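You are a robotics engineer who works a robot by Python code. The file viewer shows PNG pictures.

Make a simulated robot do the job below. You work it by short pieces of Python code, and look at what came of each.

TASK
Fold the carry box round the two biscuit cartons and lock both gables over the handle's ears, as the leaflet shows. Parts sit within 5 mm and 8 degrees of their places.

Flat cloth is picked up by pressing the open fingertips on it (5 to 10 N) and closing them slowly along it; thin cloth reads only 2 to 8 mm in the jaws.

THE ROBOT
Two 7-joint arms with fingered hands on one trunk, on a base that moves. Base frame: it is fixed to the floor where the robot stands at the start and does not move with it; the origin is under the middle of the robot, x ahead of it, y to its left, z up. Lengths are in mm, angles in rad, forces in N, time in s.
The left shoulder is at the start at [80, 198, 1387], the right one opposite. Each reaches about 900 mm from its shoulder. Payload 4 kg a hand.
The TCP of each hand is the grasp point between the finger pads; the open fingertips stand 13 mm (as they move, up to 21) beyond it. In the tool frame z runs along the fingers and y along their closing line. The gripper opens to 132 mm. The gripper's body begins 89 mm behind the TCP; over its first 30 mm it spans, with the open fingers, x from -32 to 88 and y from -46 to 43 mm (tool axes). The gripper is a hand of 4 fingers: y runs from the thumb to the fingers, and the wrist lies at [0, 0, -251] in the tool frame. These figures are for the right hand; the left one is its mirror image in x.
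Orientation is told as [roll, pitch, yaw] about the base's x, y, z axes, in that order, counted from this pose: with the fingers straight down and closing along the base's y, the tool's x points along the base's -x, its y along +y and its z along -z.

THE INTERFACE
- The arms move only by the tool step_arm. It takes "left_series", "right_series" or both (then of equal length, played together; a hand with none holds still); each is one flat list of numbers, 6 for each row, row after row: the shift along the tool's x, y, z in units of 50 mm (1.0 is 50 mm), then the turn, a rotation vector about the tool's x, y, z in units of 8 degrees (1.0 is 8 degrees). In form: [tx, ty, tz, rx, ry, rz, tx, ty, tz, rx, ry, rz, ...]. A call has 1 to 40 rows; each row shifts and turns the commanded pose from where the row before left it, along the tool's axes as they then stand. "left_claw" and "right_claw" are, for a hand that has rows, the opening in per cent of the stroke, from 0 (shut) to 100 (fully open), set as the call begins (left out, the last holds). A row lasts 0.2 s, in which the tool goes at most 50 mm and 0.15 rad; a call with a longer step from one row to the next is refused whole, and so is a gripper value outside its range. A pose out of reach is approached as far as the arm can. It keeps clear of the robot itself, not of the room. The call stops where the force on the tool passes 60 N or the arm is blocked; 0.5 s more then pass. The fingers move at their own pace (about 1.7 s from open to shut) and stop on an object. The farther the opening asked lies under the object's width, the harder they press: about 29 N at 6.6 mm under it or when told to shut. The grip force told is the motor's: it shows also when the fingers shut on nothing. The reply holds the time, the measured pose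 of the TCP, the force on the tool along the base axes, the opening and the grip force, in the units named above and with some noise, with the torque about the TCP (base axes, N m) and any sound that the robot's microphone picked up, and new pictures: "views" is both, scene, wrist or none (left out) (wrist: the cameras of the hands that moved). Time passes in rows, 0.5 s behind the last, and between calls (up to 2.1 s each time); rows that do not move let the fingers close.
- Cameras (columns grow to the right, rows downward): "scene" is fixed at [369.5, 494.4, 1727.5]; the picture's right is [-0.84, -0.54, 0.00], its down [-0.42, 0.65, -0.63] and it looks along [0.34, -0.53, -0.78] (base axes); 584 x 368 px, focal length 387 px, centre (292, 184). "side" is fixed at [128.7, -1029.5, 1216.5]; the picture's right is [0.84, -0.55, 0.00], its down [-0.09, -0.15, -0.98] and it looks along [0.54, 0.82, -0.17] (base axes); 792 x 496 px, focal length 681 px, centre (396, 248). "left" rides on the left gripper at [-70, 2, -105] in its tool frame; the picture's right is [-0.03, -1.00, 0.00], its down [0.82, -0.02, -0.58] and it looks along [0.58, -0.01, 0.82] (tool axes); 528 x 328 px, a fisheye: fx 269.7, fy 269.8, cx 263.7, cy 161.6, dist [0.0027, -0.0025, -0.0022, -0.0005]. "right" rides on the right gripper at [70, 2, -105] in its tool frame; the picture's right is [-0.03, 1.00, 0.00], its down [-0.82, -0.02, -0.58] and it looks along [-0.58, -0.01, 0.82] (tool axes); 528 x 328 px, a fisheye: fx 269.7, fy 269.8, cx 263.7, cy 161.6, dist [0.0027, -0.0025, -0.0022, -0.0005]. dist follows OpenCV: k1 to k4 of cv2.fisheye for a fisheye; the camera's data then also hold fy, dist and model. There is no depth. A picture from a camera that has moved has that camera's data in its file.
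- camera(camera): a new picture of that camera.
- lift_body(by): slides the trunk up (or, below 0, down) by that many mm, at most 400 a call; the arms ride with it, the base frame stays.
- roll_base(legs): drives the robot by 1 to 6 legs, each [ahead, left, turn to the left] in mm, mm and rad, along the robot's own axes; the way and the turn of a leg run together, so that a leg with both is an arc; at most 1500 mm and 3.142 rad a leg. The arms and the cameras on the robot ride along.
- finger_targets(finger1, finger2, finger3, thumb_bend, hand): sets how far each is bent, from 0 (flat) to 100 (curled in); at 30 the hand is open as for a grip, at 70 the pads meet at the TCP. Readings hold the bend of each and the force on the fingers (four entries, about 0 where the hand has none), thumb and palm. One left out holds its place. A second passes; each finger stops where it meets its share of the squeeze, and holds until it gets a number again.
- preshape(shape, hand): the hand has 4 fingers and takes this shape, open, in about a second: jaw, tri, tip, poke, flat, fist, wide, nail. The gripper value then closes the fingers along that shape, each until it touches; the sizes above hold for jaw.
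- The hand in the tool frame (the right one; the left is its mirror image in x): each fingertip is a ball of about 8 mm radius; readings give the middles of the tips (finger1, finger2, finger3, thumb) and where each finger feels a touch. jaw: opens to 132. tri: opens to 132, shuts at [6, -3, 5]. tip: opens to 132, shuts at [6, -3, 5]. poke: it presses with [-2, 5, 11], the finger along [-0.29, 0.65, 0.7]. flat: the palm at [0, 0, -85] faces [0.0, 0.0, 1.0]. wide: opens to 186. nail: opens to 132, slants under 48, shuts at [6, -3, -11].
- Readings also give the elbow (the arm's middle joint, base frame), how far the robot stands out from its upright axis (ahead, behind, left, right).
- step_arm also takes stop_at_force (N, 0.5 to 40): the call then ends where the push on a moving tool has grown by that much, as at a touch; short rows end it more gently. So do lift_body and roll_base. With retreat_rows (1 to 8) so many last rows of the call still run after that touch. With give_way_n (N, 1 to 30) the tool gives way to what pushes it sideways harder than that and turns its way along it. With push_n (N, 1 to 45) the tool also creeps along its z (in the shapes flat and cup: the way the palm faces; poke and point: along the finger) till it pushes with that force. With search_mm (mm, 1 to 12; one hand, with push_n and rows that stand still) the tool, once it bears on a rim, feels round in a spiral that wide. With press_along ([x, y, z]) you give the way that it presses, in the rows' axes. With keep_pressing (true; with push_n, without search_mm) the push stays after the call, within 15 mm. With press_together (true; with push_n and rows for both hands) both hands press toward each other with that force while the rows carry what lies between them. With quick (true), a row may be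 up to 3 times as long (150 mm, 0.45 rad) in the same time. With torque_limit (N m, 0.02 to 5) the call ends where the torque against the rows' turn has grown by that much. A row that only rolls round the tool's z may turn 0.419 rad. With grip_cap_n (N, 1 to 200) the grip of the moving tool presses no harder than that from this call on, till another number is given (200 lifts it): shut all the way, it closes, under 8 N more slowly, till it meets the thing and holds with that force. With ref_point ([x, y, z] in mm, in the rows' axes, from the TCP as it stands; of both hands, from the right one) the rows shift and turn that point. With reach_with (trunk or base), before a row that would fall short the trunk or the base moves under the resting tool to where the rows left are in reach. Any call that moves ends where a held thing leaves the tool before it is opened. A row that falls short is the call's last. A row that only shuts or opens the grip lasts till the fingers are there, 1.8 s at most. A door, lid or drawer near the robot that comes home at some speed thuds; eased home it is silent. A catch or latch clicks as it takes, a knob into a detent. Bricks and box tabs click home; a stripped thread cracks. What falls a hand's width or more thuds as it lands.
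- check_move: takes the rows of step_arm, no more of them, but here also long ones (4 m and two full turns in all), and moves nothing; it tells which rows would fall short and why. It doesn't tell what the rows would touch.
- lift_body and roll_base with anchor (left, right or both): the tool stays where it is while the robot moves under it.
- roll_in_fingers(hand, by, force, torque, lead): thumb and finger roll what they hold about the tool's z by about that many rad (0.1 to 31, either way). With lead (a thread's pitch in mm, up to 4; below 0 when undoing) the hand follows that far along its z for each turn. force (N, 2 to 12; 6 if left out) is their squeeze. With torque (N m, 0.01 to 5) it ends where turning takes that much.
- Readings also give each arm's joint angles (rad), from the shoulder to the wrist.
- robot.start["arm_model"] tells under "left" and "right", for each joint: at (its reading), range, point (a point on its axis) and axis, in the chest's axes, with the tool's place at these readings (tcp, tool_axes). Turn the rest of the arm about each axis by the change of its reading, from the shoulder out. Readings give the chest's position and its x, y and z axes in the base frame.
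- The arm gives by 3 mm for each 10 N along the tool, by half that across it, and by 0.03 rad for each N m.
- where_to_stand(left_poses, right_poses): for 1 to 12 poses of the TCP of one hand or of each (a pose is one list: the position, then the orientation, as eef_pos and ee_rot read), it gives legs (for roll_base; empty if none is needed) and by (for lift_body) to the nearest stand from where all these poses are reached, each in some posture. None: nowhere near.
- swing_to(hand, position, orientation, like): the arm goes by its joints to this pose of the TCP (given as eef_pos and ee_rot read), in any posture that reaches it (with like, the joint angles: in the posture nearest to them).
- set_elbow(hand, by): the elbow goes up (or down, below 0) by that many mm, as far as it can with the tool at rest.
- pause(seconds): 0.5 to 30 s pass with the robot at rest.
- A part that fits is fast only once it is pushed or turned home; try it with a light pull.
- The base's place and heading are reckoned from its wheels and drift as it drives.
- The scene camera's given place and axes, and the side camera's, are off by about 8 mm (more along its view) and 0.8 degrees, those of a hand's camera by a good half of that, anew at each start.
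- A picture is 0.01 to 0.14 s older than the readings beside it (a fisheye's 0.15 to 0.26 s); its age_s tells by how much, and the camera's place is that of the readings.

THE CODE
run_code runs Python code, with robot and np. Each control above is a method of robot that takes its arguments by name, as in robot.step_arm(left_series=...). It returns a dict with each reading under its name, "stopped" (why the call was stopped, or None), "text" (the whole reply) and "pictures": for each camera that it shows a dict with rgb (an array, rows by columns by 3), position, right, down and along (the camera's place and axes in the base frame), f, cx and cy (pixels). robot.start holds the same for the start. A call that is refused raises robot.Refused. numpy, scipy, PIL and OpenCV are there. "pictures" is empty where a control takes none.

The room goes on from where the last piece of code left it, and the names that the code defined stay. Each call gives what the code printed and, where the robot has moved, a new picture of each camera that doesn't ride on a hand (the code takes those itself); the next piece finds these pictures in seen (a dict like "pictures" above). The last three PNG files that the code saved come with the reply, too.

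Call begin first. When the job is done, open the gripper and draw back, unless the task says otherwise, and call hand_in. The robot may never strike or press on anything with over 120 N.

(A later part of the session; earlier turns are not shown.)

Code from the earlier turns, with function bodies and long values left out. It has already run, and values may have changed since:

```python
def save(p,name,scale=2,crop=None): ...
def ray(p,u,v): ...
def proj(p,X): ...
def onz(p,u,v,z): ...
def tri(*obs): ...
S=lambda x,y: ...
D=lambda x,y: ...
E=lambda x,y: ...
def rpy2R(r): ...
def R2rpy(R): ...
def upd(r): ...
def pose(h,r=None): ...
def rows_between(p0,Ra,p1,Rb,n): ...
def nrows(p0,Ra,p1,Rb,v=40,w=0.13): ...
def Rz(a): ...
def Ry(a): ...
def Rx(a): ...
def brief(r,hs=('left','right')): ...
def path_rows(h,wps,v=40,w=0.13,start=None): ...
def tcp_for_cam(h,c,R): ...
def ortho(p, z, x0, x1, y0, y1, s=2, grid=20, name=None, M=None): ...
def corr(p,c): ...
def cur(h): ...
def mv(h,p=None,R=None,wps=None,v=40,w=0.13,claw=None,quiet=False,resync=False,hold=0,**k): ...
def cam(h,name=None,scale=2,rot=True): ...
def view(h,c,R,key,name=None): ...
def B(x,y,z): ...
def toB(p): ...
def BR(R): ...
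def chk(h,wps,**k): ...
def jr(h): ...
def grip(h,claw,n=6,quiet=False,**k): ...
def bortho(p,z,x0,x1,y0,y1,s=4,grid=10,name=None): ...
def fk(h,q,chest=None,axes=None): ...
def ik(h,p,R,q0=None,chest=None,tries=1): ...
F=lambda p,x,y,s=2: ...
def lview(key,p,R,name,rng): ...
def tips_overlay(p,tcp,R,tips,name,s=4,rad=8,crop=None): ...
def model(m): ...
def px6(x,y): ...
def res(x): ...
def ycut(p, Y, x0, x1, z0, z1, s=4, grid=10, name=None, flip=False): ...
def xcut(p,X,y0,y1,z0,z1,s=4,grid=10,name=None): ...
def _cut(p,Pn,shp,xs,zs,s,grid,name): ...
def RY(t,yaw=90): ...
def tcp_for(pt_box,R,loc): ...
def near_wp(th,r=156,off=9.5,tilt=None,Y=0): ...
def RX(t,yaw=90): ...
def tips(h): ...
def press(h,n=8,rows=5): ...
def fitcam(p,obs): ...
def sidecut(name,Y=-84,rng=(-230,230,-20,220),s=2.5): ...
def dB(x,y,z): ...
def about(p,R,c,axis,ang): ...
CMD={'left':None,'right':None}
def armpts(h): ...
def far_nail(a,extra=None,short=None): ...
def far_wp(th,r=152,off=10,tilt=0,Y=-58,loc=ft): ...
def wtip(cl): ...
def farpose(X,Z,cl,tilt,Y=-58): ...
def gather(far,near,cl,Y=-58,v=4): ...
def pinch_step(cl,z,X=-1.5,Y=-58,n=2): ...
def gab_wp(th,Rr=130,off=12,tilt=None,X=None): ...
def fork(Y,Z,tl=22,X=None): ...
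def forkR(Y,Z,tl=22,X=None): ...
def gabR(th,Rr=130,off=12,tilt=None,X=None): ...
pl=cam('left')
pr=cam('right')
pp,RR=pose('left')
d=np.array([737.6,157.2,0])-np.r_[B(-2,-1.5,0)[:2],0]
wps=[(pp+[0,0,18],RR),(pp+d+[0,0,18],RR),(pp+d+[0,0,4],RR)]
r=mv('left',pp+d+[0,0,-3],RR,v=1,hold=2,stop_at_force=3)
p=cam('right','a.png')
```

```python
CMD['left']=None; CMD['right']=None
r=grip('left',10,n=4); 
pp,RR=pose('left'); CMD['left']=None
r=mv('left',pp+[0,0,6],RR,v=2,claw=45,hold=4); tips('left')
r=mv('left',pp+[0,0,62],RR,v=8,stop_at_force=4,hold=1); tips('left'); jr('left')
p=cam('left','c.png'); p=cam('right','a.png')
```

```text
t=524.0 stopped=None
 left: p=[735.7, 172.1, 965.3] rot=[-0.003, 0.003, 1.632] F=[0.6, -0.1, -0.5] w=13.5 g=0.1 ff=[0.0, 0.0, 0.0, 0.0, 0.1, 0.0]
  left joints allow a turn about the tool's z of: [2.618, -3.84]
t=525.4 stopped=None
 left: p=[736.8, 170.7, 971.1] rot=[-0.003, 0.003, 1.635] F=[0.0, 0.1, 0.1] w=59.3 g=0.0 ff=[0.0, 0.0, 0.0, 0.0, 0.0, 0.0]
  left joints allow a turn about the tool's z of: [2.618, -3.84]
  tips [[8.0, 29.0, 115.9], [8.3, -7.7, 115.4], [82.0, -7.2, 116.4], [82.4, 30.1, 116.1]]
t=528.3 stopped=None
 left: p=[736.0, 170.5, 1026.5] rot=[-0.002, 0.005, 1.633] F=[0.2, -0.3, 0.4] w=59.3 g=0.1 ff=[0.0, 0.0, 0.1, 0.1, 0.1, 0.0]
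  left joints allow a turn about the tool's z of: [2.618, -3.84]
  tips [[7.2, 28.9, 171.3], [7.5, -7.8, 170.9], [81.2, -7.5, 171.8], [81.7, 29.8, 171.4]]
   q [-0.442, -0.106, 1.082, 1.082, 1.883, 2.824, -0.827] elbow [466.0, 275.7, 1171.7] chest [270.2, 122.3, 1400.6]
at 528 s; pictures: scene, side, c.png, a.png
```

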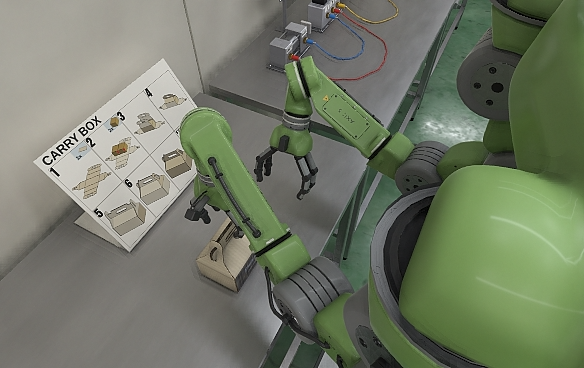

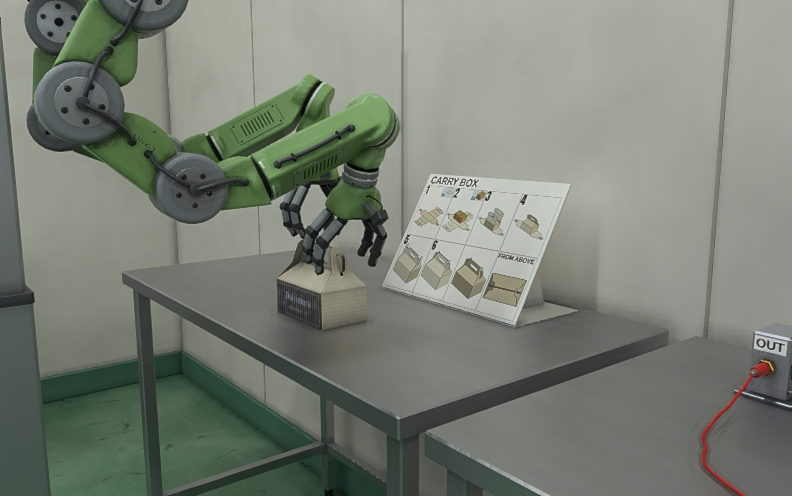

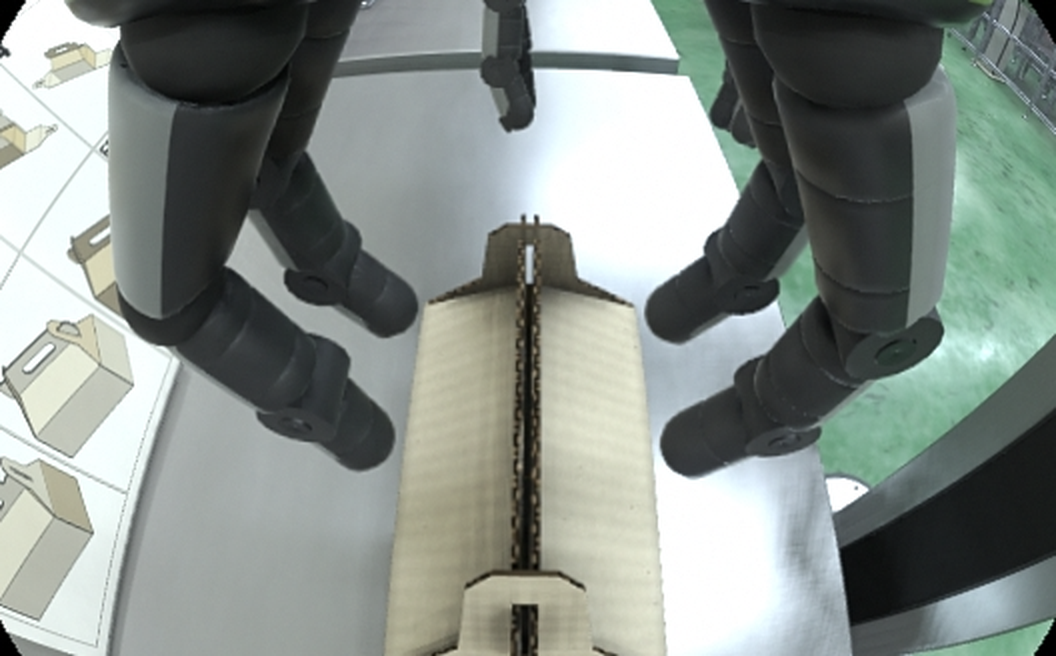

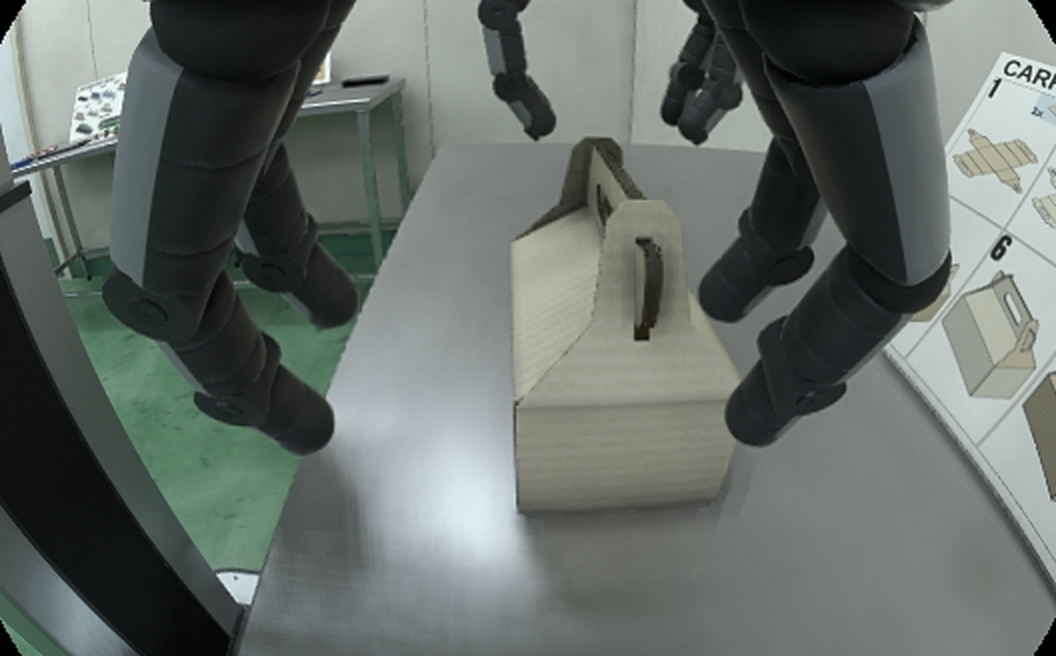

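```python
wl=[(B(40,110,185),RX(5)),(B(20,240,185),RX(12))]
wr=[(B(-1,-230,165),RX(-15)),(B(-1,-290,175),RX(-10))]
print(chk('left',wl)); print(chk('right',wr))
r=mv('left',wps=wl,v=14,stop_at_force=5,claw=100,hold=1)
r=mv('right',wps=wr,v=14,stop_at_force=5,claw=100,hold=3)
r=upd(robot.pause(seconds=5)); brief(r)
ps=cam('side'); xcut(ps,45,-140,140,-20,190,3.6,10,'a.png')
pc=cam('scene'); xcut(pc,45,-140,140,-20,190,3.6,10,'b.png')
from PIL import Image
im=Image.fromarray(ps['rgb']).crop((255,160,555,350)).resize((1500,950),Image.LANCZOS); im.save('c.png')
```

```text
every row is in reach
left fingertips at the last pose, as now bent (base frame): [[660.0, 411.0, 1026.0], [662.0, 376.0, 1033.0], [736.0, 380.0, 1033.0], [735.0, 417.0, 1026.0]]
every row is in reach
left fingertips at the last pose, as now bent (base frame): [[660.0, 411.0, 1026.0], [662.0, 376.0, 1033.0], [736.0, 380.0, 1033.0], [735.0, 417.0, 1026.0]]
every row is in reach
right fingertips at the last pose, as now bent (base frame): [[656.0, -152.0, 1017.0], [654.0, -116.0, 1024.0], [762.0, -110.0, 1024.0], [764.0, -145.0, 1018.0]]
every row is in reach
right fingertips at the last pose, as now bent (base frame): [[656.0, -152.0, 1017.0], [654.0, -116.0, 1024.0], [762.0, -110.0, 1024.0], [764.0, -145.0, 1018.0]]
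t=538.5 stopped=None
 left: p=[697.8, 396.9, 1033.9] rot=[-0.008, 0.213, 1.631] F=[-0.3, -0.3, 0.0] w=131.2 g=0.1 ff=[0.0, 0.0, 0.0, 0.0, 0.1, 0.1]
  left joints allow a turn about the tool's z of: [1.745, -4.363]
t=544.7 stopped=None
 right: p=[709.0, -133.1, 1024.9] rot=[0.002, -0.175, 1.63] F=[0.0, -0.5, -0.2] w=131.7 g=0.1 ff=[0.0, 0.0, 0.0, 0.0, 0.0, 0.0]
  right joints allow a turn about the tool's z of: [4.538, -1.571]
t=549.7 stopped=None
 left: p=[697.8, 396.7, 1033.9] rot=[-0.008, 0.212, 1.631] F=[0.0, -0.4, 0.3] w=131.2 g=0.2 ff=[0.0, 0.1, 0.0, 0.0, 0.1, 0.1]
 right: p=[709.0, -133.1, 1024.9] rot=[0.002, -0.175, 1.63] F=[0.6, 0.3, 0.4] w=131.7 g=0.2 ff=[0.1, 0.0, 0.0, 0.1, 0.0, 0.0]
at 550 s; pictures: scene, side, a.png, b.png, c.png
```

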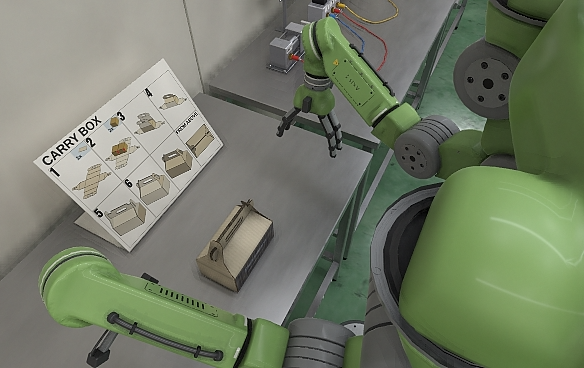

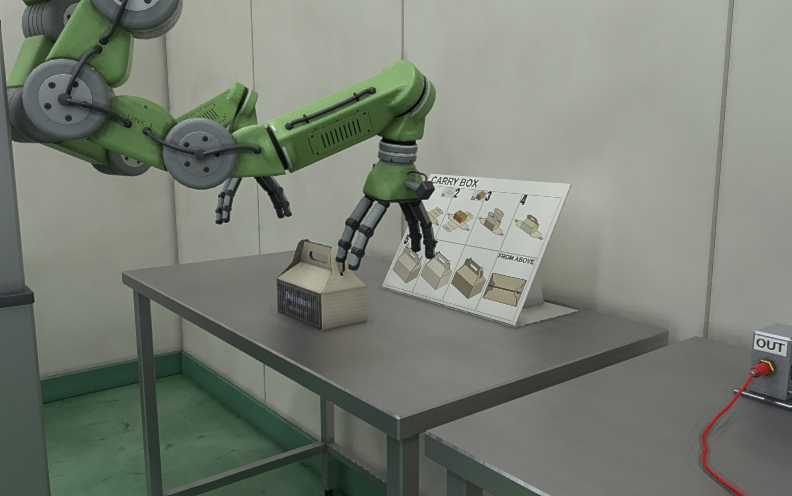

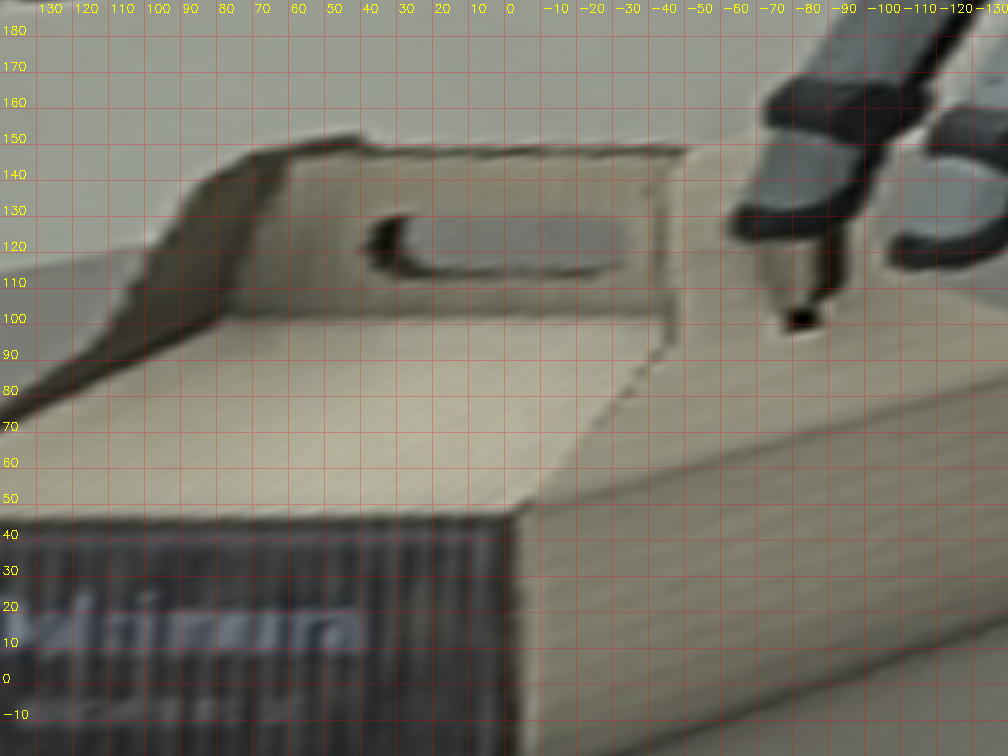

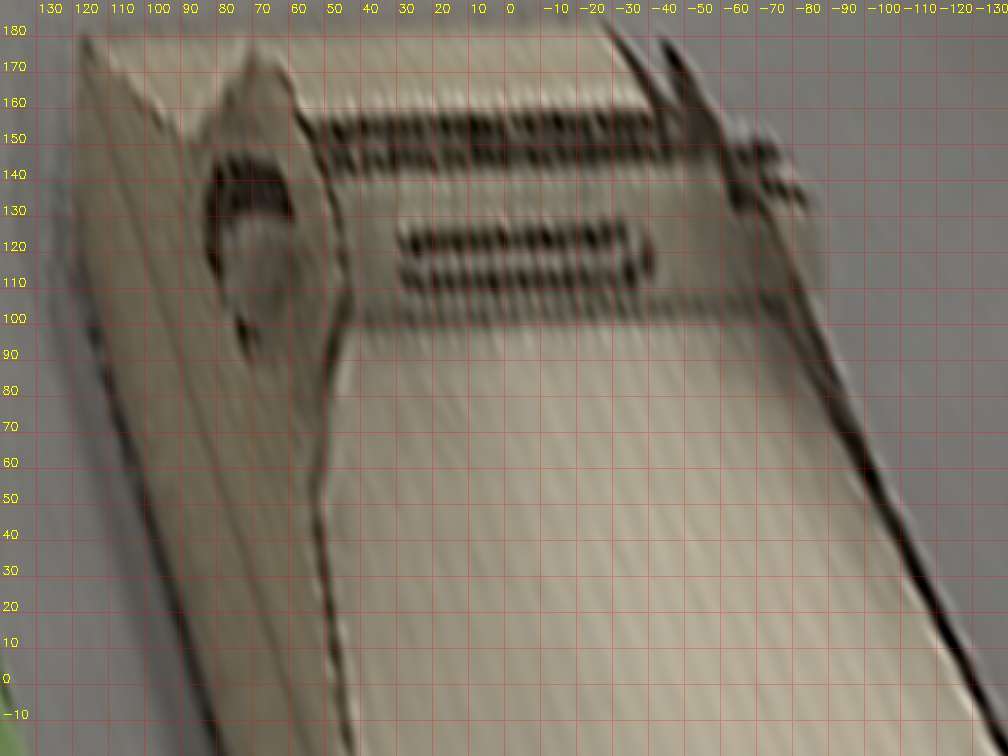

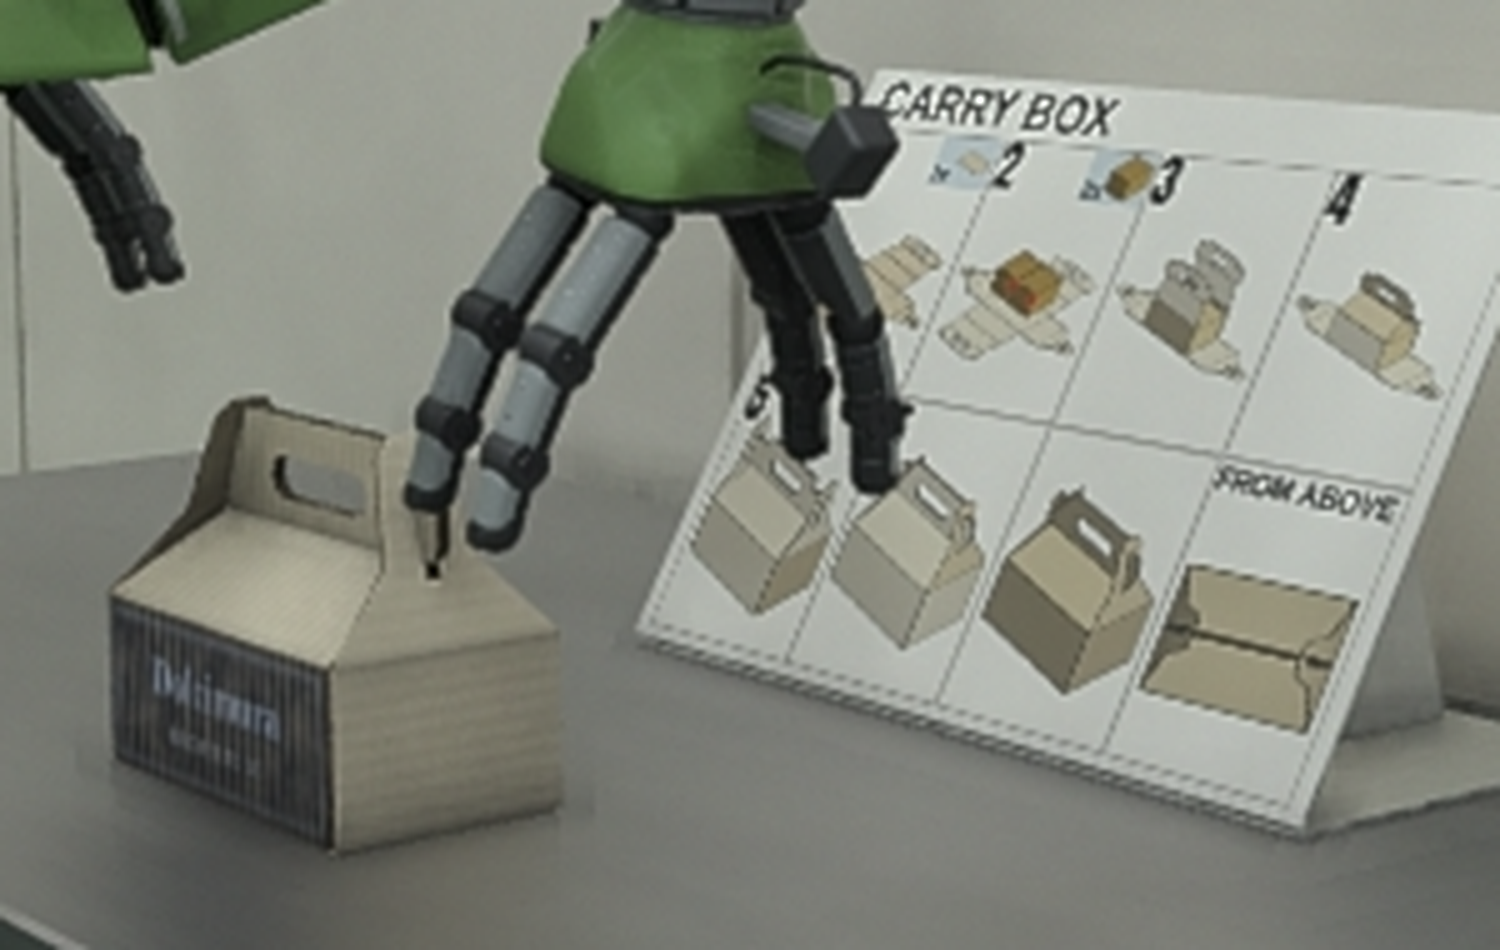

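```python
wr=[(B(-1,-290,235),RX(-10))]
print(chk('right',wr))
pr=cam('right'); pl=cam('left')
r=mv('right',wps=wr,v=12,stop_at_force=5,hold=3)
ps=cam('side')
im=Image.fromarray(ps['rgb']).crop((262,222,392,342)).resize((1040,960),Image.LANCZOS); im.save('a.png')
save(pr['rgb'][::-1,::-1],'b.png',2); save(pl['rgb'][::-1,::-1],'c.png',2)
```

```text
right hand would fall short: row 1 (row 1: joint 3, 6 at its end (1 is at the shoulder); short by 25.0 mm and 0.0 rad; no clear posture reaches the last pose from here; it does with the base -71.0 mm ahead and 71.0 to the left; it does with the tool turned by [0.017, -0.262, -0.052] rad about the base axes; with reach_with the robot looks for a place from which the rows are in reach)
right fingertips at the last pose, as now bent (base frame): [[636.0, -153.0, 1076.0], [634.0, -118.0, 1084.0], [782.0, -109.0, 1084.0], [784.0, -144.0, 1078.0]]
right hand would fall short: row 1 (row 1: joint 3, 6 at its end (1 is at the shoulder); short by 25.0 mm and 0.0 rad; no clear posture reaches the last pose from here; it does with the base -71.0 mm ahead and 71.0 to the left; it does with the tool turned by [0.017, -0.262, -0.052] rad about the base axes; with reach_with the robot looks for a place from which the rows are in reach)
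right fingertips at the last pose, as now bent (base frame): [[636.0, -153.0, 1076.0], [634.0, -118.0, 1084.0], [782.0, -109.0, 1084.0], [784.0, -144.0, 1078.0]]
t=551.6 stopped=None
 right: p=[709.2, -132.0, 1060.2] rot=[0.001, -0.175, 1.632] F=[0.6, 0.1, 0.0] w=131.7 g=0.0 ff=[0.0, 0.0, 0.0, 0.0, 0.0, 0.1]
  right hand out of reach, approached as far as the arm can: row 4 (row 4: joint 3, 6 at its end (1 is at the shoulder); short by 13.0 mm and 0.0 rad) | right joints allow a turn about the tool's z of: [4.538, -1.396]
at 552 s; pictures: scene, side, a.png, b.png, c.png
```

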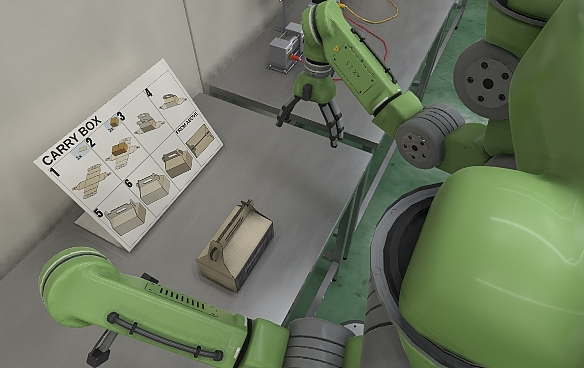

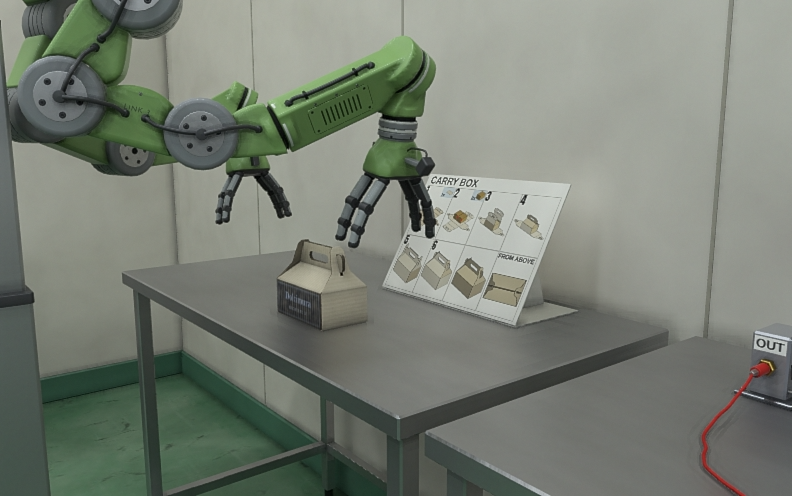

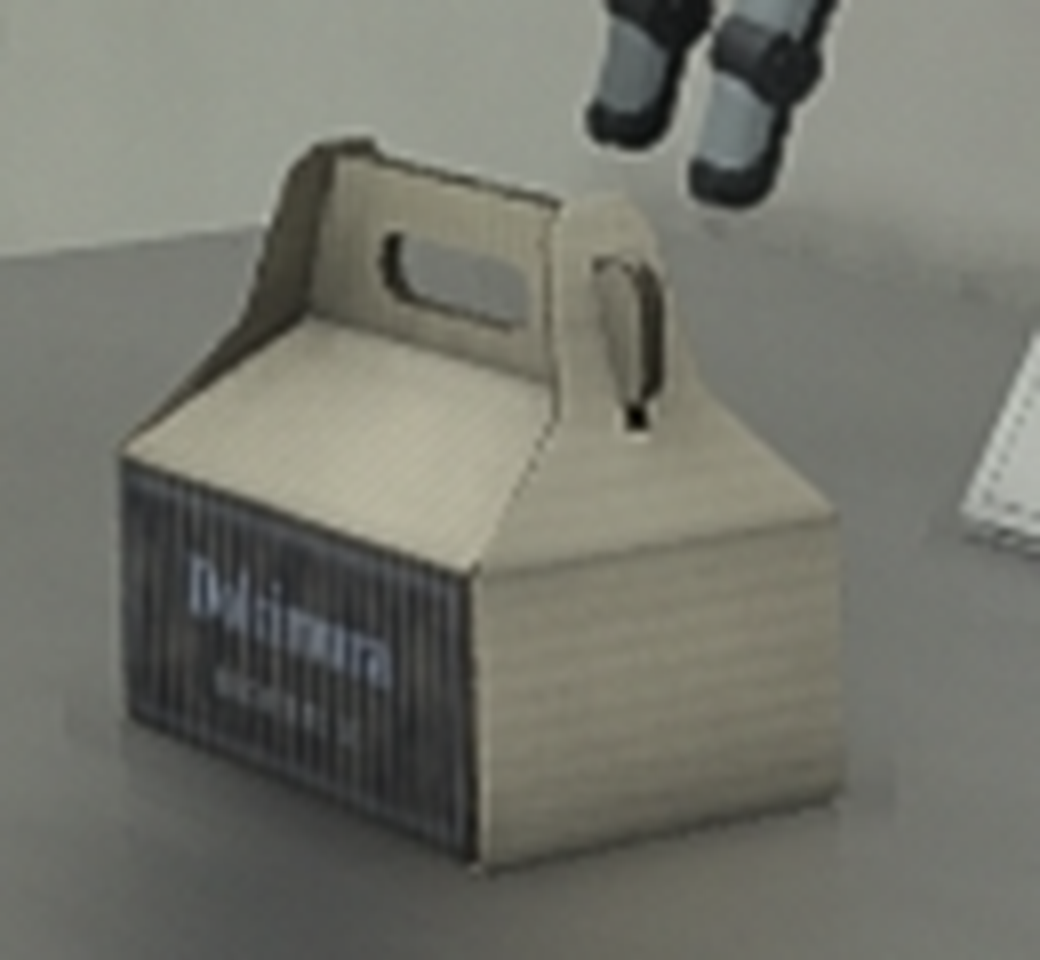

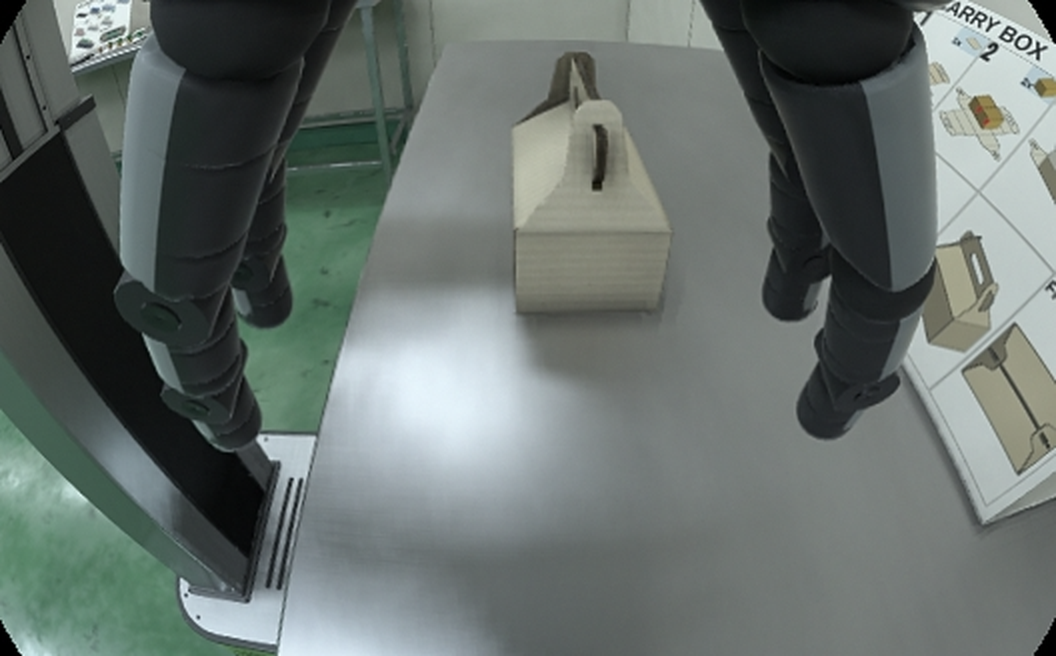

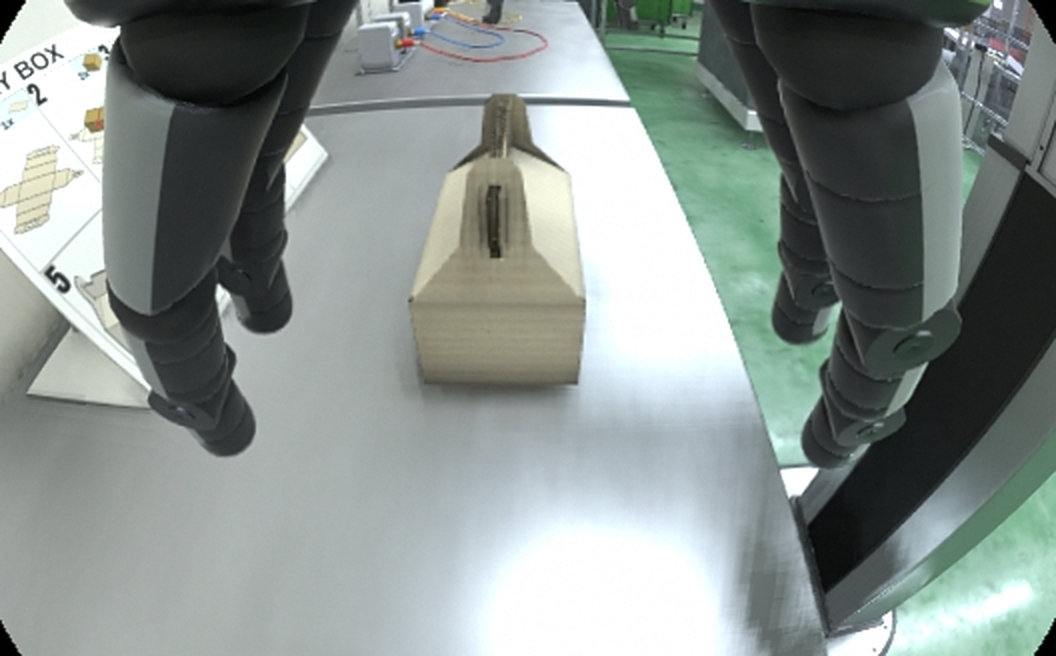

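Request:
hand_in()

```text
Handed in.
```

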